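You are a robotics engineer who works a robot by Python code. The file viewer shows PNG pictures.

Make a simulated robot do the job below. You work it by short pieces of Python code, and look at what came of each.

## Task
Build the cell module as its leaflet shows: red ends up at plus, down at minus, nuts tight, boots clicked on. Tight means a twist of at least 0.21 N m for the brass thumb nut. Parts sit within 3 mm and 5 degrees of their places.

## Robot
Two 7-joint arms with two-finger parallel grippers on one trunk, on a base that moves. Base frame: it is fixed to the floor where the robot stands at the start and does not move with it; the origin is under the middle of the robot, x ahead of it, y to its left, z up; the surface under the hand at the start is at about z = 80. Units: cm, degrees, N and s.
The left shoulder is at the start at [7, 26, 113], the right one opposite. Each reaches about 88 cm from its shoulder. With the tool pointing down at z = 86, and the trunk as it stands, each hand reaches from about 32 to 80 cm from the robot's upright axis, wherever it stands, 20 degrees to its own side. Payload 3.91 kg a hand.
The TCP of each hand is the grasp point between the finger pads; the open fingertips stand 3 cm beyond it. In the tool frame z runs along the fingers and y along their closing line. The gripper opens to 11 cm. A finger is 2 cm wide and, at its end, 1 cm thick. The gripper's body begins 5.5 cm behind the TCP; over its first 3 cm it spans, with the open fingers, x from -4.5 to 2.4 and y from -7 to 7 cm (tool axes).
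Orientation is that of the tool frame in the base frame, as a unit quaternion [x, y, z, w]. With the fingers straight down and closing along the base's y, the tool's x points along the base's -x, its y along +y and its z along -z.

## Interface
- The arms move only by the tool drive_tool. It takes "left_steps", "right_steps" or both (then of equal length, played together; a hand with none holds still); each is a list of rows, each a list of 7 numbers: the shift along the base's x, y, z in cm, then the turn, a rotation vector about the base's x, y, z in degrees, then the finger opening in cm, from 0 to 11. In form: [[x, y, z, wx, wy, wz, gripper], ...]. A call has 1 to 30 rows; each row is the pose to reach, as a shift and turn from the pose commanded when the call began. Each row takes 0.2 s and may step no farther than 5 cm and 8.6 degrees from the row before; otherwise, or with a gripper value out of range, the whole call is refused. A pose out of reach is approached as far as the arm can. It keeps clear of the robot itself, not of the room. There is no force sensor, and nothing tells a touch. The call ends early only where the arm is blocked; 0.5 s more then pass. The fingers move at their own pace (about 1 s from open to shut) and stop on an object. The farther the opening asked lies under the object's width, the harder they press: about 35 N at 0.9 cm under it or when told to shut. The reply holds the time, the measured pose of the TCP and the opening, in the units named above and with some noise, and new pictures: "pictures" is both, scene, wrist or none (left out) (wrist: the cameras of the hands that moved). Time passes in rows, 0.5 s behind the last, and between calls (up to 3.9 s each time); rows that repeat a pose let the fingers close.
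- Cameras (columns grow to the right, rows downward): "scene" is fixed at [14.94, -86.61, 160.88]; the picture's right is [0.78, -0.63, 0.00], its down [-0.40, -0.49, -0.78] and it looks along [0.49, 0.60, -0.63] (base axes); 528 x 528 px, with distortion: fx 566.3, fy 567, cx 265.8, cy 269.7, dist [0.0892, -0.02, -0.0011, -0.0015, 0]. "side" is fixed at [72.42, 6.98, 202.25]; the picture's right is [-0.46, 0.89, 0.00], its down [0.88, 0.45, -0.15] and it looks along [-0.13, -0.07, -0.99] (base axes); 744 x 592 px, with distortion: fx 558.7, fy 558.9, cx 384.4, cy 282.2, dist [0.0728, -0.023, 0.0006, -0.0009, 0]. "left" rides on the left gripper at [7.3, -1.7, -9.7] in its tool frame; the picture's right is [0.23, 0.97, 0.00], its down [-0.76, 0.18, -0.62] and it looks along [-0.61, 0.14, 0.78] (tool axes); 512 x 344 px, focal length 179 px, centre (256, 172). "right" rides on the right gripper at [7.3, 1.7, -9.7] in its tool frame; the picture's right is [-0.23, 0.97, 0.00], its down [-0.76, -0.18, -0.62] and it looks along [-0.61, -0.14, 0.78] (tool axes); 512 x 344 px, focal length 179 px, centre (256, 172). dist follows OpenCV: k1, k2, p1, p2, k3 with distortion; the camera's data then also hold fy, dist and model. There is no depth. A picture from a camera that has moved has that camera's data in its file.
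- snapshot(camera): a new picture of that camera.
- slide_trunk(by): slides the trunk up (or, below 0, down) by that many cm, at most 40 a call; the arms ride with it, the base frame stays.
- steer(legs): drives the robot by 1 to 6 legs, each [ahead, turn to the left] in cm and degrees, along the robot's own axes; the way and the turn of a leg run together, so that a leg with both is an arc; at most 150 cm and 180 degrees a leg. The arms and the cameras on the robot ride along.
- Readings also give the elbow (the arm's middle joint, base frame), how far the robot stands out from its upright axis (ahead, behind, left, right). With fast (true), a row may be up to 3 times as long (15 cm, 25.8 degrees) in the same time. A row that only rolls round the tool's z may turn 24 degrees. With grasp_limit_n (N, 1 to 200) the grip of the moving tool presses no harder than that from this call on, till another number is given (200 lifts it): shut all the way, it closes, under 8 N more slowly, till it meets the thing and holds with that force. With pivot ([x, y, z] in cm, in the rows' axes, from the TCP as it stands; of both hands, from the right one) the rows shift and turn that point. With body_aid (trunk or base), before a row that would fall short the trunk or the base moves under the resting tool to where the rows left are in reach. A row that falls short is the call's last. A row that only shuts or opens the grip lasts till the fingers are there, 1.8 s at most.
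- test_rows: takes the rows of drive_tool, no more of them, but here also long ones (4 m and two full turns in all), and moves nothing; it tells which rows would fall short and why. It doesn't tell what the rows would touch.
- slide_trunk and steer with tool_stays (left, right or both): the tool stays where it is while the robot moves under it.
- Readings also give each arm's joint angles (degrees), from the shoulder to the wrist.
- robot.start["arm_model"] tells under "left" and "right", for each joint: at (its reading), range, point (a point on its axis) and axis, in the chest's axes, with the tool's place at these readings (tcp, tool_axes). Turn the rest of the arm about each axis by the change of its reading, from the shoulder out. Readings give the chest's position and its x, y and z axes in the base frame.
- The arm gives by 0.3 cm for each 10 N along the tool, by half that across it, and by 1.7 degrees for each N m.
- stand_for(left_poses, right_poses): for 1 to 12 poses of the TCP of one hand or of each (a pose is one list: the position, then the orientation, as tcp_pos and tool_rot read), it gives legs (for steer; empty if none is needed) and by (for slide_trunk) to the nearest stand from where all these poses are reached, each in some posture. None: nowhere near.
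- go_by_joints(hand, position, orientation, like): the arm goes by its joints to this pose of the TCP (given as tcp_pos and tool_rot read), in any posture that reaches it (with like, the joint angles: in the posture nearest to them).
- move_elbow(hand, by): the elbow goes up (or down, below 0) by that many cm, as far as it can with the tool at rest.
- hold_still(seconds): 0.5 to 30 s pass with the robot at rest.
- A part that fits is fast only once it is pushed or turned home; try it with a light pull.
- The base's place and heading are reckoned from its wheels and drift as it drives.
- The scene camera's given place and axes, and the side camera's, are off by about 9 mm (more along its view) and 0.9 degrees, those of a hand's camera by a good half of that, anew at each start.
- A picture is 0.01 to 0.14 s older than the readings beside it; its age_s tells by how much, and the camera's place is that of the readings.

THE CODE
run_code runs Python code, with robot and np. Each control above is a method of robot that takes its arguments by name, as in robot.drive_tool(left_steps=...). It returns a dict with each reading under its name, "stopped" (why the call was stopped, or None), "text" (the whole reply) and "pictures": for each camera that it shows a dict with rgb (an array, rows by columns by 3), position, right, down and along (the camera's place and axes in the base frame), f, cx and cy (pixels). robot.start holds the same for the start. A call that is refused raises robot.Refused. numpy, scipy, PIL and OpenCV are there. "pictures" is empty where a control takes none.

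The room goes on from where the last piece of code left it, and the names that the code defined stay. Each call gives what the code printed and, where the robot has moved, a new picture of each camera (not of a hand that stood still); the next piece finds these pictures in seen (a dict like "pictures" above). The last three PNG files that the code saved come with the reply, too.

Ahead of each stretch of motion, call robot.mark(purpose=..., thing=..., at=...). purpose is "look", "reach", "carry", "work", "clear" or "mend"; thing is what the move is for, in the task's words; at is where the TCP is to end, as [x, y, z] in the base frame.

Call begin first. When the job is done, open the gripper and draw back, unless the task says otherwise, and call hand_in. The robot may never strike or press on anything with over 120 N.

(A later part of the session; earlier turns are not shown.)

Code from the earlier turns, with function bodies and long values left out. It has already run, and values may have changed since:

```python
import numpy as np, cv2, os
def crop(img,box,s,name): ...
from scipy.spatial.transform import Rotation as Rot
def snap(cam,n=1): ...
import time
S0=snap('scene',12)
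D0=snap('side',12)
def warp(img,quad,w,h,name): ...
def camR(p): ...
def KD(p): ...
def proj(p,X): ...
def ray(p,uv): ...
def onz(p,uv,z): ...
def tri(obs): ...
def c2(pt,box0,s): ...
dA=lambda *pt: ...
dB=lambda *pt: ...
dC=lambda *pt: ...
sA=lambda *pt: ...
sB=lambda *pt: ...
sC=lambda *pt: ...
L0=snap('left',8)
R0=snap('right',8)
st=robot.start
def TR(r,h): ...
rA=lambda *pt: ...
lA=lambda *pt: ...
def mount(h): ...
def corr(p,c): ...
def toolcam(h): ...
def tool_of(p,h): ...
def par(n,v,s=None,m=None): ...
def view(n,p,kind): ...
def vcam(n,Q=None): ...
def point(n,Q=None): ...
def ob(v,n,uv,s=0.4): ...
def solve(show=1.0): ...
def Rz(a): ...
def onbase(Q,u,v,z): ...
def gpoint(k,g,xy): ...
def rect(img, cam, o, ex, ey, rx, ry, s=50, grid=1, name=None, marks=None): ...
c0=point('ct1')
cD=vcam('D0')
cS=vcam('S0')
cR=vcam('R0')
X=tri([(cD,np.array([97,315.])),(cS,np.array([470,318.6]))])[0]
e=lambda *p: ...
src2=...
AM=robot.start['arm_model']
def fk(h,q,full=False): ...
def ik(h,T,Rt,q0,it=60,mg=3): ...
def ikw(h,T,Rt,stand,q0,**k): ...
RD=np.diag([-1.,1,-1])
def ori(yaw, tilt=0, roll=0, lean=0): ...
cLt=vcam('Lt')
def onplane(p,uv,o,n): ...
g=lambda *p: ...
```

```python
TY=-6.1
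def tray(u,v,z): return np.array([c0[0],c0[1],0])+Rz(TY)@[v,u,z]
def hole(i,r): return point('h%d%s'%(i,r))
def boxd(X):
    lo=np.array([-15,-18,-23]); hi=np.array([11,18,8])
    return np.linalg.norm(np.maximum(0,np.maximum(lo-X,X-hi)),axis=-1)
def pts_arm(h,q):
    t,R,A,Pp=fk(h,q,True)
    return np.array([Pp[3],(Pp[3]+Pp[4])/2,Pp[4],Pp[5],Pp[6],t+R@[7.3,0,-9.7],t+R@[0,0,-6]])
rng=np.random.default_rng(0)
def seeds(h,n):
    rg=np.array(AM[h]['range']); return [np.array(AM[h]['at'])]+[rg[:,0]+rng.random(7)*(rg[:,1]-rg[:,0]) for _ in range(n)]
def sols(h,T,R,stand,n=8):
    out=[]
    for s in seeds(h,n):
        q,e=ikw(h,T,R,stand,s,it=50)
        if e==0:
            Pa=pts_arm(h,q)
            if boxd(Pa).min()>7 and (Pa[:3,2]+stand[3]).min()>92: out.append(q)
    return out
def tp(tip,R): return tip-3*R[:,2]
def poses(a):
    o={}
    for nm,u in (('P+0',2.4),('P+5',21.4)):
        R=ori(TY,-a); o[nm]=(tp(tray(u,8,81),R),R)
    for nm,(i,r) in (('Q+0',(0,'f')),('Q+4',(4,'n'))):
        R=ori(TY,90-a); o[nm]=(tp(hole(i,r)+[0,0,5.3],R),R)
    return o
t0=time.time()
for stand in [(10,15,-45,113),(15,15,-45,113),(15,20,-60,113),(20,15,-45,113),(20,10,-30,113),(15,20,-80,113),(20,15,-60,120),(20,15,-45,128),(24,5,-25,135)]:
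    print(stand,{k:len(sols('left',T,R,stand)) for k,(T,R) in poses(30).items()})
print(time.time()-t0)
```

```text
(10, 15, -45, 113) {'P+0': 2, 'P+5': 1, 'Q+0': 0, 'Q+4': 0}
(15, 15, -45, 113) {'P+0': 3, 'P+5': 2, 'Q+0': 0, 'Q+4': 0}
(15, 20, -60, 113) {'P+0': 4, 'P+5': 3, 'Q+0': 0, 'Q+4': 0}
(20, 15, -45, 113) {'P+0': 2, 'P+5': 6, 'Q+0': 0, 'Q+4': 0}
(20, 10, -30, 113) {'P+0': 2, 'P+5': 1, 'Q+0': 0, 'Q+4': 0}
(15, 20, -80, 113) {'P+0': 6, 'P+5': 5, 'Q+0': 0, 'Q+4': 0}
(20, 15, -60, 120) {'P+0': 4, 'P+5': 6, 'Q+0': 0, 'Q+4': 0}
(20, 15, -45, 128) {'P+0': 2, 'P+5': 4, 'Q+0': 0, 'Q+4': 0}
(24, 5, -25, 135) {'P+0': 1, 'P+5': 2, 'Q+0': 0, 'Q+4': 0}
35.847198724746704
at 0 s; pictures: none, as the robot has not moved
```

```python
src3='''
def bfk(h,q):
    m=AM[h]; N=len(q); R=np.tile(np.eye(3),(N,1,1)); t=np.zeros((N,3)); A=[];Pp=[]
    for i in range(7):
        a=np.array(m['axis'][i]); a=a/np.linalg.norm(a); p=np.array(m['point'][i])
        A.append(R@a); Pp.append(R@p+t)
        th=np.radians(q[:,i]-m['at'][i])[:,None,None]; K=np.array([[0,-a[2],a[1]],[a[2],0,-a[0]],[-a[1],a[0],0]])
        Ri=np.eye(3)+np.sin(th)*K+(1-np.cos(th))*(K@K)
        t=np.einsum('nij,nj->ni',R,p-Ri@p)+t; R=R@Ri
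    return R@np.array(m['tcp'])+t,R@np.array(m['tool_axes']).T,np.stack(A,1),np.stack(Pp,1)
def bik(h,T,Rt,q,it=50,mg=4):
    rg=np.array(AM[h]['range']); lo,hi=rg[:,0]+mg,rg[:,1]-mg; q=np.clip(q,lo,hi)
    for k in range(it):
        t,R,A,Pp=bfk(h,q)
        e=np.c_[T-t,20*Rot.from_matrix(Rt@R.transpose(0,2,1)).as_rotvec()]
        J=np.concatenate([np.cross(A,t[:,None]-Pp),20*A],2).transpose(0,2,1); act=np.ones((len(q),7))
        for _ in range(2):
            Ja=J*act[:,None]; dq=np.degrees(np.einsum('nji,nj->ni',Ja,np.linalg.solve(Ja@Ja.transpose(0,2,1)+2*np.eye(6),e[...,None])[...,0]))
            act[((q<=lo+1e-6)&(dq<0))|((q>=hi-1e-6)&(dq>0))]=0
        dq*=np.minimum(1,25/(np.abs(dq).max(1)+1e-9))[:,None]
        q=np.clip(q+dq,lo,hi)
    t,R,A,Pp=bfk(h,q)
    return q,np.linalg.norm(e,axis=1),t,R,Pp
def bsols(h,T,R,stand,n=80,clr=7):
    rg=np.array(AM[h]['range']); q=rg[:,0]+rng.random((n,7))*(rg[:,1]-rg[:,0]); Rb=Rz(stand[2])
    q,e,t,Rt,Pp=bik(h,Rb.T@(np.array(T)-[stand[0],stand[1],stand[3]]),Rb.T@R,q)
    Pa=np.stack([Pp[:,3],(Pp[:,3]+Pp[:,4])/2,Pp[:,4],Pp[:,5],Pp[:,6],t+Rt@[7.3,0,-9.7]],1)
    W=Pa@Rb.T+[stand[0],stand[1],stand[3]]
    ok=(e<0.1)&(boxd(Pa).min(1)>clr)&(W[:,:3,2].min(1)>88)
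    return q[ok],W[ok]
'''
exec(src3)
def poses(a):
    o={}
    for ro in (0,180):
        for nm,u in (('P+5',21.4),):
            R=ori(TY,-a,ro); o[nm+'r%d'%ro]=(tp(tray(u,8,81),R),R)
        for nm,(i,r) in (('Q+0',(0,'f')),('Q+4',(4,'n'))):
            R=ori(TY,90-a,ro); o[nm+'n%d'%ro]=(tp(hole(i,r)+[0,0,5.3],R),R)
            R=ori(TY,a-90,ro); o[nm+'f%d'%ro]=(tp(hole(i,r)+[0,0,5.3],R),R)
    return o
t0=time.time()
for stand in [(0,15,-45,113),(5,15,-60,113),(10,15,-45,113),(10,15,-45,100),(10,25,-75,113),(15,15,-45,113),(20,15,-45,113),(20,10,-30,113),(15,20,-80,113),(20,15,-45,128),(24,5,-25,113),(24,5,0,113)]:
    print(stand,{k:len(bsols('left',T,R,stand)[0]) for k,(T,R) in poses(33).items()})
print(time.time()-t0)
```

```text
(0, 15, -45, 113) {'P+5r0': 0, 'Q+0n0': 0, 'Q+0f0': 0, 'Q+4n0': 0, 'Q+4f0': 6, 'P+5r180': 0, 'Q+0n180': 0, 'Q+0f180': 0, 'Q+4n180': 0, 'Q+4f180': 6}
(5, 15, -60, 113) {'P+5r0': 5, 'Q+0n0': 0, 'Q+0f0': 25, 'Q+4n0': 0, 'Q+4f0': 4, 'P+5r180': 0, 'Q+0n180': 0, 'Q+0f180': 28, 'Q+4n180': 0, 'Q+4f180': 13}
(10, 15, -45, 113) {'P+5r0': 0, 'Q+0n0': 0, 'Q+0f0': 19, 'Q+4n0': 0, 'Q+4f0': 9, 'P+5r180': 0, 'Q+0n180': 0, 'Q+0f180': 26, 'Q+4n180': 0, 'Q+4f180': 17}
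(10, 15, -45, 100) {'P+5r0': 53, 'Q+0n0': 0, 'Q+0f0': 25, 'Q+4n0': 0, 'Q+4f0': 15, 'P+5r180': 42, 'Q+0n180': 0, 'Q+0f180': 15, 'Q+4n180': 0, 'Q+4f180': 21}
(10, 25, -75, 113) {'P+5r0': 48, 'Q+0n0': 0, 'Q+0f0': 29, 'Q+4n0': 0, 'Q+4f0': 16, 'P+5r180': 47, 'Q+0n180': 0, 'Q+0f180': 26, 'Q+4n180': 0, 'Q+4f180': 31}
(15, 15, -45, 113) {'P+5r0': 27, 'Q+0n0': 0, 'Q+0f0': 23, 'Q+4n0': 0, 'Q+4f0': 16, 'P+5r180': 30, 'Q+0n180': 0, 'Q+0f180': 25, 'Q+4n180': 0, 'Q+4f180': 15}
(20, 15, -45, 113) {'P+5r0': 17, 'Q+0n0': 0, 'Q+0f0': 17, 'Q+4n0': 0, 'Q+4f0': 20, 'P+5r180': 43, 'Q+0n180': 0, 'Q+0f180': 26, 'Q+4n180': 0, 'Q+4f180': 16}
(20, 10, -30, 113) {'P+5r0': 5, 'Q+0n0': 0, 'Q+0f0': 18, 'Q+4n0': 0, 'Q+4f0': 13, 'P+5r180': 16, 'Q+0n180': 0, 'Q+0f180': 16, 'Q+4n180': 0, 'Q+4f180': 13}
(15, 20, -80, 113) {'P+5r0': 40, 'Q+0n0': 0, 'Q+0f0': 10, 'Q+4n0': 0, 'Q+4f0': 20, 'P+5r180': 38, 'Q+0n180': 0, 'Q+0f180': 24, 'Q+4n180': 0, 'Q+4f180': 33}
(20, 15, -45, 128) {'P+5r0': 16, 'Q+0n0': 0, 'Q+0f0': 27, 'Q+4n0': 0, 'Q+4f0': 11, 'P+5r180': 27, 'Q+0n180': 0, 'Q+0f180': 24, 'Q+4n180': 0, 'Q+4f180': 13}
(24, 5, -25, 113) {'P+5r0': 4, 'Q+0n0': 0, 'Q+0f0': 11, 'Q+4n0': 0, 'Q+4f0': 12, 'P+5r180': 13, 'Q+0n180': 0, 'Q+0f180': 23, 'Q+4n180': 0, 'Q+4f180': 21}
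(24, 5, 0, 113) {'P+5r0': 0, 'Q+0n0': 0, 'Q+0f0': 0, 'Q+4n0': 0, 'Q+4f0': 0, 'P+5r180': 0, 'Q+0n180': 0, 'Q+0f180': 0, 'Q+4n180': 0, 'Q+4f180': 0}
19.871757745742798
at 0 s; pictures: none, as the robot has not moved
```

```python
LF=np.array([point('lf_bl'),point('lf_br'),point('lf_tl')])
def d_leaf(X):
    a=LF[1]-LF[0]; b=LF[2]-LF[0]; s=np.clip(((X-LF[0])@a)/(a@a),0,1); t=np.clip(((X-LF[0])@b)/(b@b),0,1)
    return np.linalg.norm(X-(LF[0]+s[...,None]*a+t[...,None]*b),axis=-1)
def d_wb(X): return 26.5-(X-c0)@(Rz(TY)@[1,0,0])
def clr(W):
    # elbow, mid forearm, J5, J6, J7, camera
    pts=np.concatenate([W[:,:5],(W[:,1:2]+W[:,2:3])/2],1)
    return np.minimum(d_leaf(pts),d_wb(pts)).min(1)
def poses2():
    o={}
    for nm,u,le in (('P+0',2.4,8),('P+1',6.2,0),('P+5',21.4,0)):
        R=ori(TY,-32,0,le); o[nm]=(tp(tray(u,8,81),R),R)
    for nm,u,le in (('P-0',2.4,8),('P-5',21.4,0)):
        R=ori(TY,40,0,le); o[nm]=(tp(tray(u,12.5,81),R),R)
    for nm,(i,r),a in (('Q+0',(0,'f'),58),('Q+4',(4,'n'),58),('Q-1',(1,'f'),50),('Q-5',(5,'n'),50)):
        R=ori(TY,-a,180 if '+' in nm else 0); o[nm]=(tp(hole(i,r)+[0,0,5.3],R),R)
    return o
for stand in [(18,0,-50,113),(18,0,-50,105),(22,0,-40,110),(18,8,-50,110),(15,15,-45,108),(15,15,-60,108),(20,12,-45,110),(12,22,-70,110)]:
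    print(stand)
    for k,(T,R) in poses2().items():
        q,W=bsols('left',T,R,stand,100)
        if len(q)==0: print('   ',k,'none'); continue
        c=clr(W); rg=np.array(AM['left']['range']); mg=np.minimum(q-rg[:,0],rg[:,1]-q)[:,:6].min(1); i=np.argmax(np.minimum(c,7.5)*3+np.minimum(mg,25))
        print('   ',k,len(q),'clr %.1f..%.1f'%(c.min(),c.max()),np.round(q[i]),'mg %.0f c %.1f'%(mg[i],c[i]),np.round(W[i,0]))
r=robot.test_rows(left_steps=[[5,0,-10,0,-30,0,5],[5,0,-20,0,30,0,5]]); print(r)
```

```text
(18, 0, -50, 113)
    P+0 40 clr 6.0..6.8 [-37. 116. -17.  91. -47.  50. 140.] mg 29 c 6.1 [ 76.  24. 124.]
    P+1 45 clr 5.2..6.8 [-40. 121. -23.  91. -43.  50. 143.] mg 26 c 6.5 [ 77.  22. 125.]
    P+5 42 clr 4.6..6.8 [120.  57. 119.  75.  31.  60. 168.] mg 28 c 6.8 [ 79.  20. 121.]
    P-0 39 clr 8.9..8.9 [ 36. 112. -92. 134.   1. -43. 129.] mg 10 c 8.9 [ 66.  40. 122.]
    P-5 42 clr 19.7..24.6 [  37.  122. -112.  115.   18.  -19.  116.] mg 25 c 24.6 [ 61.  42. 126.]
    Q+0 28 clr 6.7..7.8 [ 86.  33. -98.  95. -58.  51.  26.] mg 26 c 7.8 [ 78.  -3. 110.]
    Q+4 34 clr 3.9..10.0 [  88.   53. -105.  123.  -50.   43.   32.] mg 21 c 7.8 [ 80.  10. 112.]
    Q-1 19 clr 6.0..10.5 [  96.   37. -111.  107.  -47.   45. -146.] mg 36 c 10.5 [ 79.  -0. 115.]
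    Q-5 27 clr 4.9..12.7 [  93.   58. -107.  132.  -53.   36. -146.] mg 12 c 9.5 [ 80.  14. 113.]
(18, 0, -50, 105)
    P+0 40 clr 5.3..6.8 [-22. 121. -23.  94. -58.  56. 136.] mg 26 c 5.3 [ 74.  25. 121.]
    P+1 39 clr 4.8..6.8 [136.  37. 126.  97.  13.  60. 168.] mg 21 c 6.8 [ 75.  11. 124.]
    P+5 41 clr 4.9..6.8 [132.  51. 107.  79.  34.  65. 167.] mg 38 c 6.8 [ 77.  19. 119.]
    P-0 29 clr 8.9..8.9 [ 17. 126. -72. 139.  -0. -36. 141.] mg 5 c 8.9 [ 64.  36. 124.]
    P-5 35 clr 19.0..24.6 [ -22.  126. -100.  118.   61.  -17.  131.] mg 21 c 24.6 [ 72.  27. 124.]
    Q+0 28 clr 4.2..7.8 [ 107.   33. -120.  102.  -28.   60.   47.] mg 27 c 7.8 [ 77.  -2. 113.]
    Q+4 56 clr 0.7..10.0 [ 116.   51. -130.  128.  -29.   51.   44.] mg 16 c 10.0 [ 79.  11. 115.]
    Q-1 20 clr 3.9..10.5 [ 111.   37. -118.  111.  -37.   53. -135.] mg 29 c 10.5 [ 78.   1. 115.]
    Q-5 29 clr 1.9..12.7 [ -44.  136.   25.  136.  -16.   45. -137.] mg 8 c 12.7 [ 76.  11. 123.]
(22, 0, -40, 110)
    P+0 22 clr 5.9..6.8 [ 111.   21.  123.   97.   63.   46. -168.] mg 21 c 6.8 [ 79.   6. 121.]
    P+1 26 clr 5.0..6.8 [ 107.   18.  117.   96.   64.   44. -167.] mg 20 c 6.8 [ 79.   5. 119.]
    P+5 45 clr 5.2..6.8 [119.  40. 123.  86.  32.  57. 168.] mg 24 c 6.8 [ 80.  20. 122.]
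    P-0 none
    P-5 45 clr 20.1..24.6 [-29. 125. -77. 124.  51. -27. 122.] mg 20 c 24.6 [ 73.  34. 127.]
    Q+0 18 clr 6.1..7.8 [ 90.  17. -99.  90. -55.  54.  31.] mg 29 c 7.8 [ 78.  -2. 110.]
    Q+4 25 clr 1.3..10.0 [  97.   36. -112.  122.  -38.   45.   41.] mg 22 c 7.9 [ 82.  10. 113.]
    Q-1 21 clr 5.1..10.5 [  99.   21. -109.  103.  -43.   48. -140.] mg 38 c 10.5 [ 79.   1. 115.]
    Q-5 14 clr 1.9..12.7 [  97.   41. -106.  131.  -47.   38. -137.] mg 13 c 8.3 [ 82.  13. 113.]
(18, 8, -50, 110)
    P+0 24 clr 6.5..6.8 [-40. 119.  -1.  94. -53.  50. 148.] mg 26 c 6.5 [ 77.  30. 122.]
    P+1 21 clr 6.1..6.8 [-42. 119.  -1.  92. -61.  48. 145.] mg 23 c 6.8 [ 77.  30. 122.]
    P+5 46 clr 5.6..6.8 [-33. 118. -31.  82. -54.  54. 126.] mg 29 c 6.8 [ 76.  33. 122.]
    P-0 28 clr 8.9..8.9 [154.  56. 139. 139.   9. -52. 153.] mg 5 c 8.9 [ 74.  32. 127.]
    P-5 41 clr 21.4..24.6 [138.  54. 101. 126.  63. -32. 129.] mg 18 c 23.4 [ 76.  30. 124.]
    Q+0 11 clr 7.8..7.8 [  97.   20. -115.   81.  -39.   64.   35.] mg 32 c 7.8 [ 74.  -2. 113.]
    Q+4 21 clr 3.8..10.0 [  98.   42. -113.  113.  -40.   50.   39.] mg 31 c 9.5 [ 79.  11. 113.]
    Q-1 21 clr 9.0..10.5 [ 103.   25. -119.   94.  -36.   55. -140.] mg 28 c 10.5 [ 75.   1. 117.]
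    Q-5 33 clr 4.3..12.7 [  89.   48.  -93.  122.  -59.   40. -141.] mg 22 c 7.4 [ 80.  15. 110.]
(15, 15, -45, 108)
    P+0 21 clr 5.8..6.8 [-54. 138.   2.  85. -28.  63. 167.] mg 9 c 6.8 [ 74.  29. 122.]
    P+1 20 clr 5.9..6.8 [ 112.   21.  132.   78.   67.   57. -139.] mg 15 c 6.8 [ 73.  17. 119.]
    P+5 34 clr 6.8..6.9 [ 115.   36.  125.   76.   56.   62. -160.] mg 22 c 6.8 [ 75.  26. 119.]
    P-0 1 clr 8.9..8.9 [  62.  -15.   99.  132.  -80. -109.    9.] mg 4 c 8.9 [57.  1. 90.]
    P-5 31 clr 17.1..24.6 [  96.  108. -102.  127.  -61.  -38.  138.] mg 17 c 24.6 [ 58.  61. 106.]
    Q+0 30 clr 6.0..7.8 [  97.   -1. -128.   46.  -29.   89.   37.] mg 19 c 7.8 [ 63.  -1. 111.]
    Q+4 15 clr 10.0..10.0 [ 100.   25. -115.   91.  -41.   63.   34.] mg 32 c 10.0 [ 73.  13. 113.]
    Q-1 14 clr 10.5..10.5 [ 103.    5. -123.   62.  -44.   74. -153.] mg 24 c 10.5 [ 65.   2. 115.]
    Q-5 18 clr 11.0..12.7 [ 108.   28. -122.  102.  -35.   56. -141.] mg 25 c 12.7 [ 73.  16. 117.]
(15, 15, -60, 108)
    P+0 48 clr 6.3..6.8 [-28. 118. -18.  92. -47.  56. 152.] mg 29 c 6.3 [ 76.  30. 122.]
    P+1 44 clr 6.7..6.8 [-34. 127. -29.  93. -33.  58. 159.] mg 20 c 6.8 [ 75.  25. 124.]
    P+5 83 clr 6.1..6.8 [138.  52. 115.  86.  17.  63. 167.] mg 32 c 6.8 [ 76.  25. 123.]
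    P-0 26 clr 8.9..8.9 [158.  51. 132. 138.   5. -49. 166.] mg 6 c 8.9 [ 73.  28. 128.]
    P-5 40 clr 19.0..24.6 [138.  54.  92. 127.  67. -33. 136.] mg 17 c 23.3 [ 76.  27. 123.]
    Q+0 28 clr 7.8..7.8 [  97.   25. -112.   69.  -55.   69.   23.] mg 29 c 7.8 [ 70.  -2. 111.]
    Q+4 30 clr 5.4..10.0 [ 103.   49. -117.  108.  -39.   55.   39.] mg 30 c 10.0 [ 77.  12. 113.]
    Q-1 16 clr 10.5..10.5 [ 106.   31. -122.   86.  -39.   61. -143.] mg 25 c 10.5 [ 72.   2. 116.]
    Q-5 39 clr 5.8..12.7 [ 100.   54. -104.  117.  -53.   46. -142.] mg 27 c 10.1 [ 78.  15. 111.]
(20, 12, -45, 110)
    P+0 29 clr 6.8..6.8 [-50. 129.   7.  97. -39.  51. 162.] mg 16 c 6.8 [ 78.  31. 123.]
    P+1 27 clr 6.8..6.8 [-51. 129.   8.  96. -51.  50. 158.] mg 15 c 6.8 [ 79.  31. 123.]
    P+5 36 clr 6.2..6.8 [-41. 122. -15.  89. -54.  51. 135.] mg 25 c 6.8 [ 77.  38. 123.]
    P-0 none
    P-5 42 clr 19.1..24.6 [ 10. 118. -71. 133.   3. -41. 130.] mg 11 c 24.6 [ 67.  51. 125.]
    Q+0 33 clr 7.5..7.8 [  94.    2. -110.   59.  -59.   71.   18.] mg 25 c 7.8 [ 69.  -2. 111.]
    Q+4 21 clr 5.0..10.0 [  98.   28. -113.  104.  -35.   53.   42.] mg 34 c 10.0 [ 79.  12. 113.]
    Q-1 25 clr 10.5..10.5 [ 102.   10. -121.   81.  -32.   61. -138.] mg 26 c 10.5 [ 73.   2. 117.]
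    Q-5 20 clr 4.9..12.7 [  94.   33. -101.  113.  -51.   42. -140.] mg 31 c 9.0 [ 80.  15. 112.]
(12, 22, -70, 110)
    P+0 60 clr 5.8..6.8 [-29. 120. -38.  88. -18.  61. 168.] mg 27 c 6.8 [ 74.  26. 124.]
    P+1 69 clr 6.1..6.8 [ 126.   48.  122.   85.   44.   58. -158.] mg 25 c 6.8 [ 74.  16. 122.]
    P+5 67 clr 6.2..6.8 [ 127.   61.  104.   74.   57.   59. -163.] mg 27 c 6.8 [ 76.  24. 119.]
    P-0 4 clr 8.9..8.9 [  59.    9.  113.  133.  -64. -106.   -7.] mg 9 c 8.9 [57. -2. 90.]
    P-5 36 clr 17.4..24.6 [147.  59.  88. 124.  57. -36. 144.] mg 20 c 24.6 [ 74.  27. 124.]
    Q+0 34 clr 3.2..7.8 [  97.   28. -123.   55.  -55.   79.   15.] mg 24 c 7.8 [ 65.  -3. 113.]
    Q+4 41 clr 9.4..10.0 [  98.   56. -111.   98.  -50.   57.   30.] mg 34 c 10.0 [ 75.  12. 112.]
    Q-1 16 clr 10.5..10.5 [ 100.   36. -116.   71.  -58.   63. -161.] mg 26 c 10.5 [ 69.   1. 114.]
    Q-5 33 clr 9.4..12.7 [  93.   61.  -98.  108.  -63.   46. -151.] mg 21 c 11.8 [ 76.  16. 111.]
{'stopped': None, 'text': 'left hand would fall short: row 2 (row 2: joint 3, 5 at its end (1 is at the shoulder); short by 2.1 cm and 13.0 degrees; the last pose is in reach with the trunk moved by 20.0 cm; with body_aid the robot looks for a place from which the rows are in reach)', 'left hand would fall short': 'row 2 (row 2: joint 3, 5 at its end (1 is at the shoulder); short by 2.1 cm and 13.0 degrees; the last pose is in reach with the trunk moved by 20.0 cm; with body_aid the robot looks for a place from which the rows are in reach)', 'pictures': {}}
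at 0 s; pictures: scene, side
```

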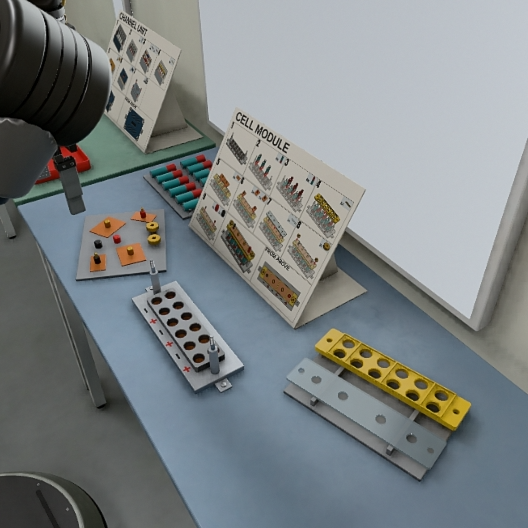

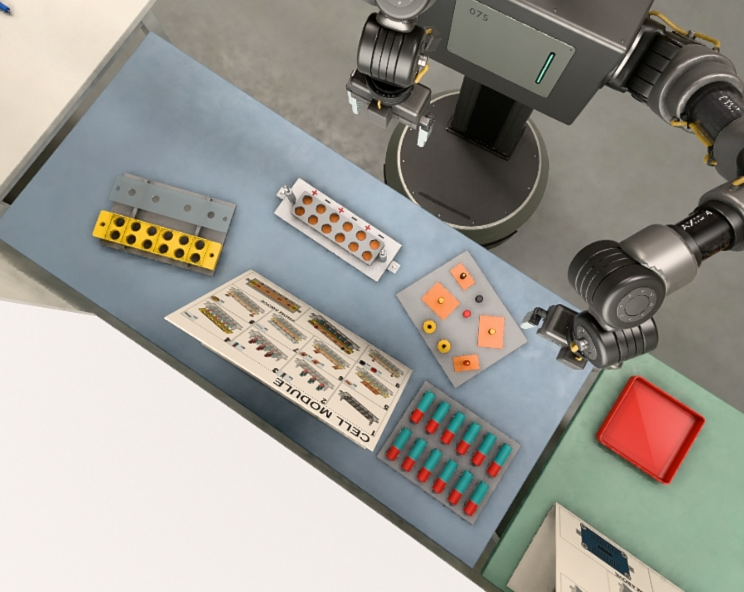

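```python
def boxd(X):
    lo=np.array([-15,-18,-21]); hi=np.array([13,18,8])
    return np.linalg.norm(np.maximum(0,np.maximum(lo-X,X-hi)),axis=-1)
RG=np.array(AM['left']['range'])
def multi(h,items,n=24,lo=None,hi=None):
    # items: list of (T,R,stand); returns per item the q,W of solutions
    rg=np.array(AM[h]['range']); lo=rg[:,0] if lo is None else np.array(lo); hi=rg[:,1] if hi is None else np.array(hi)
    M=len(items); q=lo+rng.random((M*n,7))*(hi-lo)
    Rb=np.repeat([Rz(s[2]) for _,_,s in items],n,0); o=np.repeat([[s[0],s[1],s[3]] for _,_,s in items],n,0)
    T=np.einsum('nji,nj->ni',Rb,np.repeat([i[0] for i in items],n,0)-o); R=Rb.transpose(0,2,1)@np.repeat([i[1] for i in items],n,0)
    q,e,t,Rt,Pp=bik(h,T,R,q,it=40)
    Pa=np.stack([Pp[:,3],(Pp[:,3]+Pp[:,4])/2,Pp[:,4],Pp[:,5],Pp[:,6],t+Rt@[7.3,0,-9.7]],1)
    W=np.einsum('nij,nkj->nki',Rb,Pa)+o[:,None]
    ok=(e<0.1)&(boxd(Pa).min(1)>6)&(W[:,:3,2].min(1)>88)
    return [(q[i*n:(i+1)*n][ok[i*n:(i+1)*n]],W[i*n:(i+1)*n][ok[i*n:(i+1)*n]]) for i in range(M)]
stands=[(x,y,hd,z) for x in (16,22,28) for y in (-15,-5,5,15) for hd in (0,-15,-30,-45) for z in (105,115,128)]
PS={}
for nm,u,le in (('P+0',2.4,8),('P+1',6.2,0),('P+5',21.4,0)):
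    R=ori(TY,-32,0,le); PS[nm]=(tp(tray(u,8,81),R),R)
t0=time.time()
lo=[60,0,-147,50,-80,20,-170]; hi=[170,80,-90,120,0,90,170]
res={k:multi('left',[(T,R,s) for s in stands],12,lo,hi) for k,(T,R) in PS.items()}
for i,s in enumerate(stands):
    o=[]
    for k in PS:
        q,W=res[k][i]; m=(q[:,2]<-60)&(q[:,0]>40)&(q[:,5]<90); q,W=q[m],W[m]
        if len(q):
            mg=np.minimum(q-RG[:,0],RG[:,1]-q)[:,:6].min(1); j=mg.argmax(); o.append('%s %s mg%.0f c%.1f'%(k,np.round(q[j]).astype(int).tolist(),mg[j],clr(W)[j]))
    if len(o)>=2: print(s,*o)
print(time.time()-t0)
```

```text
(16, -15, -45, 128) P+0 [69, 66, -139, 42, -63, 59, 102] mg8 c2.9 P+1 [62, 62, -136, 30, -71, 57, 95] mg11 c2.3
(16, -5, -45, 128) P+0 [70, 64, -119, 50, -75, 42, 108] mg9 c5.2 P+1 [72, 63, -128, 50, -73, 41, 111] mg11 c5.3
(16, 5, -45, 128) P+0 [79, 58, -128, 60, -64, 44, 128] mg19 c6.7 P+1 [81, 57, -137, 60, -64, 43, 130] mg10 c6.7 P+5 [63, 56, -138, 27, -75, 60, 96] mg9 c5.3
(16, 15, -45, 115) P+0 [99, 55, -129, 73, -75, 44, 139] mg9 c6.8 P+1 [102, 54, -135, 73, -79, 43, 139] mg5 c6.8
(16, 15, -45, 128) P+0 [84, 47, -139, 62, -50, 50, 146] mg8 c6.5 P+1 [84, 46, -140, 60, -57, 48, 144] mg7 c6.7 P+5 [79, 57, -142, 52, -63, 49, 122] mg5 c6.8
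(22, -15, -30, 128) P+0 [78, 55, -131, 55, -71, 42, 107] mg13 c5.1 P+1 [80, 54, -140, 55, -68, 41, 112] mg7 c5.3
(22, -15, -45, 128) P+0 [75, 79, -133, 67, -62, 39, 111] mg14 c5.2 P+1 [55, 79, -106, 60, -74, 29, 105] mg10 c4.1 P+5 [41, 70, -140, 25, -40, 72, 107] mg7 c6.8
(22, -5, -15, 115) P+0 [98, 27, -139, 61, -77, 54, 120] mg7 c5.6 P+1 [98, 26, -143, 59, -80, 51, 119] mg4 c5.9
(22, -5, -30, 115) P+0 [104, 56, -136, 81, -77, 41, 128] mg7 c6.3 P+1 [106, 55, -142, 79, -79, 38, 128] mg5 c6.1
(22, -5, -30, 128) P+0 [86, 48, -143, 69, -54, 44, 132] mg4 c6.7 P+1 [82, 49, -132, 63, -70, 36, 125] mg14 c5.7 P+5 [69, 47, -143, 27, -76, 56, 91] mg4 c4.7
(22, -5, -45, 128) P+0 [56, 76, -94, 73, -75, 27, 119] mg9 c4.6 P+1 [78, 74, -128, 75, -67, 29, 126] mg17 c5.1 P+5 [62, 74, -129, 46, -67, 44, 99] mg17 c4.6
(22, 5, -15, 115) P+0 [97, 18, -136, 59, -73, 56, 131] mg11 c5.2 P+1 [96, 16, -140, 56, -79, 54, 127] mg5 c5.7
(22, 5, -30, 105) P+0 [118, 46, -139, 88, -75, 51, 143] mg8 c6.1 P+1 [119, 44, -143, 87, -80, 49, 140] mg4 c6.5
(22, 5, -30, 115) P+0 [104, 45, -138, 84, -64, 45, 145] mg9 c6.8 P+1 [104, 45, -139, 82, -72, 42, 142] mg8 c6.8
(22, 5, -30, 128) P+0 [82, 41, -129, 67, -62, 40, 137] mg18 c6.8 P+1 [82, 40, -130, 65, -68, 37, 136] mg16 c6.4 P+5 [82, 48, -143, 55, -65, 44, 118] mg4 c6.1
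(22, 5, -45, 115) P+0 [113, 73, -141, 95, -73, 35, 143] mg6 c6.5 P+1 [114, 72, -143, 94, -79, 32, 142] mg4 c6.1
(22, 5, -45, 128) P+0 [76, 67, -119, 80, -63, 31, 137] mg21 c5.8 P+1 [81, 66, -129, 80, -64, 30, 140] mg18 c5.7 P+5 [66, 75, -115, 62, -74, 30, 111] mg10 c4.5
(22, 15, -30, 105) P+0 [114, 34, -137, 84, -64, 56, 156] mg10 c6.6 P+1 [114, 34, -137, 82, -76, 53, 150] mg8 c6.5
(22, 15, -30, 115) P+0 [99, 35, -128, 78, -66, 46, 151] mg18 c6.8 P+1 [101, 34, -134, 77, -70, 46, 151] mg13 c6.8 P+5 [104, 48, -142, 76, -76, 42, 131] mg5 c6.7
(22, 15, -30, 128) P+0 [81, 29, -126, 60, -62, 43, 143] mg21 c6.8 P+1 [82, 28, -129, 58, -67, 41, 143] mg17 c6.8 P+5 [82, 42, -135, 59, -68, 41, 128] mg12 c6.4
(22, 15, -45, 105) P+0 [119, 63, -130, 98, -80, 43, 156] mg4 c6.8 P+1 [126, 60, -143, 98, -80, 44, 155] mg4 c6.9
(22, 15, -45, 115) P+0 [98, 63, -121, 93, -73, 35, 153] mg11 c6.8 P+1 [107, 61, -136, 93, -71, 36, 155] mg11 c6.8
(22, 15, -45, 128) P+0 [72, 57, -106, 76, -68, 29, 144] mg16 c5.8 P+1 [77, 56, -117, 77, -68, 29, 147] mg16 c5.9 P+5 [81, 68, -131, 73, -65, 32, 131] mg16 c5.7
(28, -15, -15, 115) P+0 [103, 45, -140, 80, -75, 42, 121] mg7 c6.1 P+1 [103, 44, -142, 77, -79, 38, 120] mg5 c5.6
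(28, -15, -15, 128) P+0 [82, 40, -132, 62, -70, 38, 115] mg14 c5.4 P+1 [84, 38, -140, 62, -67, 37, 119] mg7 c5.5
(28, -15, -30, 128) P+0 [66, 68, -104, 73, -78, 23, 113] mg6 c4.1 P+1 [82, 65, -133, 75, -68, 27, 121] mg14 c4.7 P+5 [65, 61, -132, 33, -75, 44, 84] mg9 c3.4
(28, -15, -45, 128) P+0 [68, 88, -122, 83, -60, 29, 118] mg24 c4.7 P+1 [64, 88, -118, 81, -64, 24, 118] mg20 c4.3 P+5 [43, 82, -122, 49, -54, 47, 98] mg25 c4.7
(28, -5, 0, 115) P+0 [97, 9, -139, 60, -73, 57, 123] mg8 c5.2 P+1 [97, 7, -143, 57, -79, 54, 120] mg4 c5.8
(28, -5, -15, 105) P+0 [117, 37, -139, 90, -73, 51, 138] mg8 c5.9 P+1 [117, 35, -142, 89, -79, 48, 135] mg5 c6.4
(28, -5, -15, 115) P+0 [101, 38, -132, 84, -71, 42, 136] mg13 c6.8 P+1 [101, 37, -133, 82, -78, 38, 135] mg6 c6.4
(28, -5, -15, 128) P+0 [83, 32, -129, 68, -66, 38, 130] mg18 c6.2 P+1 [78, 33, -119, 62, -80, 27, 124] mg4 c4.9 P+5 [78, 37, -139, 43, -76, 42, 101] mg8 c4.7
(28, -5, -30, 115) P+0 [107, 64, -135, 99, -73, 33, 140] mg11 c6.2 P+1 [111, 63, -141, 98, -76, 31, 140] mg6 c5.9
(28, -5, -30, 128) P+0 [85, 57, -133, 85, -57, 31, 137] mg14 c5.8 P+1 [85, 57, -134, 83, -63, 27, 137] mg13 c5.3 P+5 [83, 64, -142, 65, -65, 34, 112] mg5 c4.8
(28, -5, -45, 128) P+0 [85, 80, -136, 93, -55, 26, 135] mg11 c5.2 P+1 [77, 81, -125, 91, -64, 21, 134] mg20 c4.6 P+5 [49, 86, -107, 69, -65, 29, 108] mg19 c4.2
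(28, 5, 0, 115) P+0 [95, -2, -135, 54, -75, 59, 129] mg9 c4.9 P+1 [96, -4, -141, 52, -79, 58, 127] mg5 c5.2
(28, 5, -15, 105) P+0 [109, 29, -124, 87, -77, 49, 147] mg7 c6.5 P+1 [114, 26, -136, 88, -73, 52, 148] mg11 c6.5
(28, 5, -15, 115) P+0 [101, 27, -131, 84, -63, 45, 150] mg16 c6.8 P+1 [104, 24, -141, 84, -61, 46, 152] mg6 c6.8 P+5 [102, 38, -140, 75, -78, 41, 124] mg6 c6.2
(28, 5, -15, 128) P+0 [83, 22, -129, 66, -62, 40, 141] mg18 c6.8 P+1 [83, 21, -131, 65, -68, 37, 140] mg16 c6.6 P+5 [80, 33, -131, 55, -76, 35, 117] mg8 c5.2
(28, 5, -30, 105) P+0 [121, 53, -136, 106, -70, 45, 157] mg11 c6.8 P+1 [122, 52, -139, 105, -77, 43, 155] mg7 c6.8
(28, 5, -30, 115) P+0 [103, 53, -129, 100, -66, 35, 154] mg18 c6.8 P+1 [104, 53, -131, 99, -73, 33, 154] mg11 c6.6
(28, 5, -30, 128) P+0 [77, 49, -115, 83, -66, 26, 144] mg18 c5.5 P+1 [83, 48, -127, 84, -64, 27, 148] mg20 c5.7 P+5 [83, 60, -132, 75, -68, 28, 126] mg15 c5.0
(28, 5, -45, 115) P+0 [111, 80, -133, 110, -74, 28, 153] mg10 c6.0 P+1 [118, 79, -142, 109, -79, 26, 153] mg5 c5.7
(28, 5, -45, 128) P+0 [57, 73, -93, 94, -67, 19, 144] mg17 c4.7 P+1 [71, 73, -113, 95, -66, 19, 147] mg18 c4.7 P+5 [71, 83, -121, 82, -66, 23, 124] mg18 c4.5
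(28, 15, -15, 105) P+0 [110, 16, -128, 81, -64, 56, 159] mg19 c6.8 P+1 [109, 15, -128, 79, -76, 54, 153] mg8 c6.7 P+5 [114, 29, -139, 83, -79, 51, 136] mg5 c6.8
(28, 15, -15, 115) P+0 [97, 15, -126, 75, -63, 48, 156] mg21 c6.8 P+1 [97, 15, -126, 73, -74, 45, 152] mg10 c6.8 P+5 [101, 30, -135, 78, -75, 43, 138] mg9 c6.8
(28, 15, -15, 128) P+0 [81, 9, -127, 55, -64, 44, 144] mg20 c6.8 P+1 [81, 8, -130, 54, -69, 43, 144] mg15 c6.8 P+5 [82, 24, -132, 59, -71, 38, 131] mg13 c6.3
(28, 15, -30, 105) P+0 [113, 42, -125, 100, -66, 46, 168] mg18 c6.8 P+1 [117, 40, -134, 101, -68, 47, 167] mg13 c6.8
(28, 15, -30, 115) P+0 [98, 42, -121, 95, -64, 36, 164] mg20 c6.8 P+1 [102, 40, -129, 95, -66, 37, 165] mg18 c6.8 P+5 [108, 56, -139, 95, -73, 34, 145] mg8 c6.5
(28, 15, -30, 128) P+0 [81, 36, -121, 79, -58, 32, 155] mg26 c6.5 P+1 [85, 34, -131, 81, -57, 33, 160] mg16 c6.7 P+5 [82, 52, -126, 79, -68, 27, 138] mg16 c5.4
(28, 15, -45, 115) P+0 [103, 67, -127, 109, -64, 30, 167] mg20 c6.5 P+1 [109, 65, -136, 109, -67, 30, 168] mg11 c6.5
(28, 15, -45, 128) P+0 [78, 60, -119, 94, -54, 24, 158] mg28 c5.6 P+1 [74, 61, -112, 93, -66, 20, 158] mg18 c5.1 P+5 [76, 76, -122, 90, -65, 22, 139] mg19 c4.9
4.223343133926392
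at 0 s; pictures: none, as the robot has not moved
```

```python
A_=33
PS={}
for nm,u,le in (('P+0',2.4,8),('P+1',6.2,0),('P+5',21.4,0)):
    R=ori(TY,-A_,0,le); PS[nm]=(tp(tray(u,7.6,81),R),R)
for nm,u,le in (('P-0',2.4,8),('P-1',6.2,0),('P-5',21.4,0)):
    R=ori(TY,A_,180,le); PS[nm]=(tp(tray(u,12,81),R),R)
for nm,(i,r) in (('Q0f',(0,'f')),('Q0n',(0,'n')),('Q5n',(5,'n')),('Q5f',(5,'f'))):
    R=ori(TY,A_-90,180); PS[nm]=(tp(hole(i,r)+[0,0,5.3],R),R)
stands=[(x,y,hd,z) for x in (18,22,26) for y in (5,10,15,20) for hd in (-20,-30,-40,-50) for z in (114,120,126)]
t0=time.time()
lo=[20,0,-147,50,-80,-50,-100]; hi=[170,100,-60,130,0,90,170]
res={k:multi('left',[(T,R,s) for s in stands],20,lo,hi) for k,(T,R) in PS.items()}
tab=[]
for i,s in enumerate(stands):
    o=[];sc=[]
    for k in PS:
        q,W=res[k][i]; m=(q[:,2]<-40)&(q[:,5]<100); q,W=q[m],W[m]
        if len(q):
            mg=np.minimum(q-RG[:,0],RG[:,1]-q).min(1); c=clr(W); f=np.minimum(mg,(c-4.5)*10); j=f.argmax(); sc.append(f[j]); o.append('\n   %s %s mg%.0f c%.1f el%s'%(k,np.round(q[j]).astype(int).tolist(),mg[j],c[j],np.round(W[j,0])))
        else: sc.append(-10)
    tab.append((min(sc)+0.3*np.mean(sc),s,o))
tab.sort(key=lambda a:-a[0])
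for t_ in tab[:4]: print(round(t_[0],1),t_[1],*t_[2])
print([(round(t_[0],1),t_[1]) for t_ in tab[4:24]])
print(time.time()-t0)
```

```text
16.6 (22, 20, -50, 126) 
   P+0 [79, 60, -116, 82, -61, 32, 153] mg19 c6.4 el[ 84.  36. 121.] 
   P+1 [88, 57, -134, 84, -57, 35, 158] mg13 c6.9 el[ 84.  34. 123.] 
   P+5 [85, 73, -131, 80, -67, 31, 137] mg16 c5.7 el[ 82.  44. 123.] 
   P-0 [41, 68, -75, 123, -57, -64, -8] mg21 c8.8 el[ 80.  44. 114.] 
   P-1 [77, 63, -124, 123, -60, -61, 12] mg21 c10.5 el[ 83.  38. 120.] 
   P-5 [49, 93, -111, 123, -3, -53, -51] mg21 c23.5 el[ 75.  56. 125.] 
   Q0f [73, -12, -136, 19, -11, 88, 46] mg11 c8.1 el[ 61.  -1. 113.] 
   Q0n [77, -9, -134, 34, -9, 78, 49] mg13 c10.7 el[ 63.  -1. 116.] 
   Q5n [76, 23, -108, 86, -47, 43, 22] mg37 c10.2 el[ 78.  13. 116.] 
   Q5f [79, 23, -112, 81, -46, 49, 19] mg35 c7.6 el[ 78.  12. 118.]
16.3 (22, 15, -50, 126) 
   P+0 [80, 66, -119, 85, -61, 32, 149] mg23 c6.2 el[ 83.  34. 121.] 
   P+1 [87, 64, -131, 86, -61, 32, 152] mg16 c6.3 el[ 84.  33. 123.] 
   P+5 [86, 77, -134, 78, -67, 31, 130] mg13 c5.5 el[ 81.  42. 123.] 
   P-0 [36, 78, -81, 126, -31, -62, -26] mg18 c8.8 el[ 79.  45. 118.] 
   P-1 [26, 77, -66, 126, -54, -64, -15] mg18 c10.5 el[ 78.  45. 116.] 
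   P-5 [1, 97, -78, 121, 15, -46, -56] mg23 c23.5 el[ 76.  50. 128.] 
   Q0f [80, -1, -125, 47, -34, 70, 26] mg22 c8.1 el[ 68.  -4. 118.] 
   Q0n [80, 0, -121, 54, -34, 64, 29] mg23 c10.7 el[ 68.  -3. 118.] 
   Q5n [76, 30, -110, 96, -44, 39, 24] mg37 c10.2 el[ 80.  12. 117.] 
   Q5f [78, 30, -113, 92, -44, 44, 21] mg34 c7.6 el[ 80.  12. 118.]
15.2 (22, 10, -40, 126) 
   P+0 [84, 54, -125, 79, -62, 35, 145] mg22 c6.5 el[ 81.  33. 122.] 
   P+1 [84, 54, -126, 78, -68, 33, 144] mg16 c6.2 el[ 81.  32. 122.] 
   P+5 [87, 64, -138, 70, -67, 36, 125] mg9 c5.7 el[ 79.  39. 123.] 
   P-0 [36, 73, -74, 122, -35, -58, -35] mg22 c8.8 el[ 74.  47. 115.] 
   P-1 [49, 73, -88, 122, -46, -60, -26] mg22 c10.5 el[ 75.  46. 117.] 
   P-5 [62, 94, -120, 117, -4, -41, -61] mg27 c23.5 el[ 68.  55. 125.] 
   Q0f [81, -8, -131, 49, -25, 72, 32] mg15 c8.1 el[ 67.  -4. 118.] 
   Q0n [82, -7, -131, 57, -18, 66, 39] mg16 c10.7 el[ 68.  -3. 119.] 
   Q5n [77, 22, -111, 95, -48, 41, 20] mg36 c10.2 el[ 78.  12. 117.] 
   Q5f [78, 22, -112, 90, -51, 45, 15] mg33 c7.6 el[ 79.  12. 118.]
15.2 (18, 5, -40, 126) 
   P+0 [83, 54, -129, 66, -66, 42, 131] mg18 c6.7 el[ 77.  27. 121.] 
   P+1 [83, 53, -129, 64, -72, 38, 130] mg12 c6.1 el[ 77.  27. 121.] 
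   P+5 [78, 59, -139, 46, -74, 47, 105] mg8 c5.3 el[ 76.  31. 119.] 
   P-0 [41, 80, -84, 117, -22, -47, -45] mg27 c8.8 el[ 69.  45. 119.] 
   P-1 [36, 81, -77, 116, -30, -50, -45] mg28 c10.5 el[ 68.  45. 119.] 
   P-5 [47, 96, -106, 107, -3, -29, -62] mg37 c23.5 el[ 64.  50. 126.] 
   Q0f [81, -1, -124, 53, -48, 69, 10] mg22 c8.1 el[ 66.  -6. 118.] 
   Q0n [82, 1, -123, 63, -39, 62, 21] mg24 c10.7 el[ 68.  -5. 119.] 
   Q5n [79, 30, -114, 97, -50, 43, 14] mg33 c10.2 el[ 76.  12. 118.] 
   Q5f [80, 29, -115, 92, -53, 47, 8] mg31 c7.6 el[ 76.  11. 119.]
[(np.float64(14.0), (18, 10, -40, 126)), (np.float64(13.9), (26, 20, -50, 126)), (np.float64(13.8), (26, 5, -30, 126)), (np.float64(13.8), (18, 5, -50, 126)), (np.float64(13.2), (22, 5, -40, 126)), (np.float64(13.0), (18, 15, -50, 126)), (np.float64(12.8), (22, 5, -30, 126)), (np.float64(12.8), (18, 20, -50, 120)), (np.float64(12.4), (26, 5, -30, 120)), (np.float64(12.2), (22, 5, -50, 126)), (np.float64(12.1), (22, 10, -40, 120)), (np.float64(11.8), (26, 15, -50, 126)), (np.float64(11.8), (22, 20, -50, 120)), (np.float64(11.7), (18, 10, -50, 126)), (np.float64(11.5), (22, 10, -50, 126)), (np.float64(11.5), (26, 15, -40, 126)), (np.float64(11.4), (26, 10, -40, 120)), (np.float64(11.2), (26, 15, -40, 120)), (np.float64(10.8), (18, 10, -40, 120)), (np.float64(10.7), (18, 15, -40, 120))]
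42.048951387405396
at 0 s; pictures: none, as the robot has not moved
```

```python
src4='''
from scipy.interpolate import PchipInterpolator
def pose_of(w):
    R=ori(w[3],w[4],w[5],w[6]); return np.array(w[:3])-3*R[:,2],R
def path(wps,vmax=4.2,wmax=8.0,v0=1.0,v1=0.7,acc=1.3):
    # waypoints: [tip x,y,z, yaw,tilt,roll,lean, grip]; returns one waypoint a row
    W=np.array(wps,float); d=[0]
    for a,b in zip(W[:-1],W[1:]):
        (Ta,Ra),(Tb,Rb)=pose_of(a),pose_of(b)
        d.append(d[-1]+max(np.linalg.norm(Ta-Tb),np.linalg.norm(a[3:7]-b[3:7])*vmax/wmax,0.02))
    f=PchipInterpolator(d,W); s=np.linspace(0,d[-1],400); D=f(s); Ps=[pose_of(w) for w in D]
    dl=np.array([max(np.linalg.norm(a[0]-b[0]),np.degrees(Rot.from_matrix(b[1]@a[1].T).magnitude())*vmax/wmax,1e-6) for a,b in zip(Ps[:-1],Ps[1:])])
    L=np.r_[0,np.cumsum(dl)]; Lm=(L[1:]+L[:-1])/2
    v=np.minimum(vmax,np.minimum(np.sqrt(v0**2+2*acc*Lm),np.sqrt(v1**2+2*acc*(L[-1]-Lm))))
    t=np.r_[0,np.cumsum(dl/v)]; n=max(1,int(np.ceil(t[-1])))
    return list(f(np.interp(np.arange(1,n+1)*t[-1]/n,t,s)))
def rows_from(T0,R0_,poses,grips):
    return [[*map(float,T-T0),*map(float,np.degrees(Rot.from_matrix(R@R0_.T).as_rotvec())),float(np.clip(g,0,11))] for (T,R),g in zip(poses,grips)]
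def gripper_pts(w):
    g=w/2; p=[]
    for x in (-1,1):
        for s in (-1,1):
            p+=[(x,s*(g+1),3),(x,s*(g+1.5),0),(x,s*(g+1.5),-4)]
    for z in (-5.5,-8,-11):
        for x in (-2.4,0,2.4):
            for y in (-5.6,-2,2,5.6): p.append((x,y,z))
    for y in (-2,2): p+=[(-4.5,y,-6),(-4.5,y,-9)]
    for y in (-4,0,4): p+=[(9,y,-9),(7,y,-8),(8,y,-12)]
    return np.array(p,float)
def sim(h,ws,stand,q,verbose=True,ns=0.0):
    rg=np.array(AM[h]['range']); out=[]; q=np.array(q,float); Rb=Rz(stand[2]); o=np.array([stand[0],stand[1],stand[3]])
    for w in ws:
        T,R=pose_of(w)
        for k in range(3):
            t,Rq,A,Pp=fk(h,q,True); J=np.r_[np.cross(A,t-Pp).T,20*A.T]; n=np.linalg.svd(J)[2][-1]
            m=np.minimum(q-rg[:,0],rg[:,1]-q); gr=np.where(q-rg[:,0]<rg[:,1]-q,1,-1)*np.maximum(0,25-m)/25
            q=q+n*(n@gr)*6
            q,e=ikw(h,T,R,stand,q,mg=1)
        t,Rq,A,Pp=fk(h,q,True); Wp=Pp@Rb.T+o
        arm=np.array([Wp[3],(Wp[3]+Wp[4])/2,Wp[4],Wp[5],Wp[6]]); G=T+gripper_pts(w[7])@R.T
        out.append((q.copy(),e,d_leaf(arm).min(),d_wb(arm).min(),d_leaf(G).min(),G[12:,2].min()))
    if verbose:
        Q=np.array([a[0] for a in out]); mg=np.minimum(Q-rg[:,0],rg[:,1]-Q).min(0)
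        print(len(ws),'rows; end',np.round(q).astype(int).tolist(),'margins',np.round(mg).astype(int).tolist(),'maxdq %.0f'%(np.abs(np.diff(Q,axis=0)).max() if len(Q)>1 else 0),'err %.1f arm-leaf %.1f arm-wb %.1f hand-leaf %.1f body zmin %.1f'%(max(a[1] for a in out),*[min(a[i] for a in out) for i in (2,3,4,5)]))
    return q
'''
exec(src4)
ST1=(22,11,-40,124)
def W_(p,*a): return [*p,*a]
def cyc_minus(k,i,r,a=33):
    le=8 if k==0 else 0; u=2.4+3.81*k; H=hole(i,r)
    pick=W_(tray(u,11.4,81),TY,a,180,le,2.8); up=W_(tray(u+le*.15,10.9,85),TY,a,180,le,2.8)
    m1=W_(tray(max(u-6,5),-4,94),TY,a-20,180,0,2.8); m2=W_([57,3,98],TY,-35,180,0,2.8)
    ab=W_(H+[0,0,14],TY,a-90,180,0,2.8); pl=W_(H+[0,0,5],TY,a-90,180,0,2.8)
    return [pick,up,m1,m2,ab,pl]
def cyc_plus(k,i,r,a=30,ro=180):
    le=8 if k==0 else 0; u=2.4+3.81*k; H=hole(i,r)
    pick=W_(tray(u,7.5,81),TY,-a,0,le,2.8); up=W_(tray(u+le*.15,7.0,85),TY,-a,0,le,2.8)
    m1=W_(tray(max(u-3,8),-4,94),TY,-a+5,ro*.2,0,2.8); m2=W_([57,5,98],TY,-35,ro*.7,0,2.8)
    ab=W_(H+[0,0,14],TY,a-90,ro,0,2.8); pl=W_(H+[0,0,5],TY,a-90,ro,0,2.8)
    return [pick,up,m1,m2,ab,pl]
q=np.array(st['left_joint angles']); t,R=fk('left',q); Rb=Rz(ST1[2]); T=Rb@t+[ST1[0],ST1[1],ST1[3]]
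w0=W_(T-[0,0,3],ST1[2],0,0,0,11); print(w0)
for ro in (180,-180):
    c=cyc_minus(5,5,'n')
    ws=path([w0,W_([78,22,110],-25,10,ro*.5,0,6),W_(tray(21.4,6,91),TY,33,ro,0,2.8),W_(c[0][:5],ro,0,2.8)]); q1=sim('left',ws,ST1,q)
```

```text
[np.float64(83.95497265384066), np.float64(-1.8611686791205813), np.float64(122.55151059473232), -40, 0, 0, 0, 11]
25 rows; end [141, 131, -146, 120, -57, -48, -76] margins [1, 16, 1, 1, 1, 67, 39] maxdq 55 err 17.1 arm-leaf 23.8 arm-wb 12.7 hand-leaf 9.4 body zmin 86.1
33 rows; end [14, 55, -65, 3, -83, 114, 171] margins [1, 1, 1, 1, 1, 1, 1] maxdq 220 err 33.4 arm-leaf 25.4 arm-wb -1.2 hand-leaf 9.3 body zmin 86.1
at 0 s; pictures: none, as the robot has not moved
```

```python
def emu(ws,stand,h='left',r=None):
    r=r or robot.start; T0,R0_=TR(r,h); Rb=Rz(stand[2]); o=np.array([stand[0],stand[1],stand[3]-113.04])
    ps=[(Rb.T@(T-o),Rb.T@R) for T,R in map(pose_of,ws)]
    return robot.test_rows(**{h+'_steps':rows_from(T0,R0_,ps,[w[7] for w in ws])})['text']
def thin(ws,n): return [ws[i] for i in np.round(np.linspace(0,len(ws)-1,n+1)).astype(int)[1:]]
c=cyc_minus(5,5,'n')
for nm,wp in {
 'a':[w0,W_([78,22,110],-25,10,90,0,6),W_(tray(21.4,6,91),TY,33,180,0,2.8),c[0]],
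 'b':[w0,W_([78,5,112],-30,0,90,0,6),W_([72,22,98],-15,15,160,0,6),W_(tray(21.4,6,91),TY,33,180,0,2.8),c[0]],
 }.items():
    ws=path(wp); print(nm,len(ws)); sim('left',ws,ST1,q)
    print(emu(thin(ws,12),ST1))
    print(emu(thin(ws,12)+thin(path(c),12),ST1))
for k,w in (('P-5',c[0]),('m1',c[2]),('m2',c[3]),('ab',c[4]),('Q',c[5])):
    qq,W=bsols('left',*pose_of(w),ST1,300); m=(qq[:,2]<0); qq,W=qq[m],W[m]; o=np.argsort(W[:,0,2]); o=o[np.linspace(0,len(o)-1,8).astype(int)]
    print(k); [print('  ',np.round(qq[j]).astype(int),np.round(W[j,0]),'%.1f'%clr(W)[j]) for j in o]
```

```text
a 25
25 rows; end [141, 131, -146, 120, -57, -48, -76] margins [1, 16, 1, 1, 1, 67, 39] maxdq 55 err 17.1 arm-leaf 23.8 arm-wb 12.7 hand-leaf 9.4 body zmin 86.1
left hand would fall short: row 6, 7, 8, 9, 10, 11, 12 (row 6: joint 3, 5 at its end (1 is at the shoulder); short by 3.2 cm and 11.0 degrees; another posture of the arm reaches the last pose; with body_aid the robot looks for a place from which the rows are in reach)
left hand would fall short: row 6, 7, 8, 9, 10, 11, 12, 13, 14, 15, 16, 17, 18, 19 (row 6: joint 3, 5 at its end (1 is at the shoulder); short by 3.2 cm and 11.0 degrees; another posture of the arm reaches the last pose; with body_aid the robot looks for a place from which the rows are in reach)
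b 27
27 rows; end [141, 131, -146, 120, -57, -48, -76] margins [27, 16, 1, 1, 1, 67, 40] maxdq 34 err 5.3 arm-leaf 17.9 arm-wb 12.3 hand-leaf 6.4 body zmin 86.1
left hand would fall short: row 8, 9, 10, 11, 12 (row 8: joint 3, 4 at its end (1 is at the shoulder); short by 7.0 cm and 14.0 degrees; another posture of the arm reaches the last pose; with body_aid the robot looks for a place from which the rows are in reach)
left hand would fall short: row 8, 9, 10, 11, 12, 13, 14, 15, 16, 17, 18, 19 (row 8: joint 3, 4 at its end (1 is at the shoulder); short by 7.0 cm and 14.0 degrees; another posture of the arm reaches the last pose; with body_aid the robot looks for a place from which the rows are in reach)
P-5
   [ 153  143 -137  119  -75  -52  -81] [51. 52. 97.] 24.1
   [ 145  135 -143  119  -64  -49  -78] [ 52.  56. 102.] 24.1
   [  95  100 -142  121  -16  -44  -61] [ 65.  58. 121.] 24.1
   [  75   97 -127  121  -12  -43  -60] [ 66.  57. 123.] 24.1
   [ 34  95 -91 121  -6 -43 -58] [ 68.  56. 124.] 24.1
   [ -2  96 -59 121  -2 -43 -56] [ 70.  54. 126.] 24.1
   [-62 117 -28 121  27 -44 -46] [ 78.  43. 129.] 22.8
   [-62 117 -28 121  27 -44 -46] [ 78.  43. 129.] 22.8
Traceback (most recent call last):
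  File "code19", line 15, in <module>
    qq,W=bsols('left',*pose_of(w),ST1,300); m=(qq[:,2]<0); qq,W=qq[m],W[m]; o=np.argsort(W[:,0,2]); o=o[np.linspace(0,len(o)-1,8).astype(int)]
                                                                                                      ~^^^^^^^^^^^^^^^^^^^^^^^^^^^^^^^^^^^^^^^
IndexError: index 0 is out of bounds for axis 0 with size 0
at 0 s; pictures: scene, side
```

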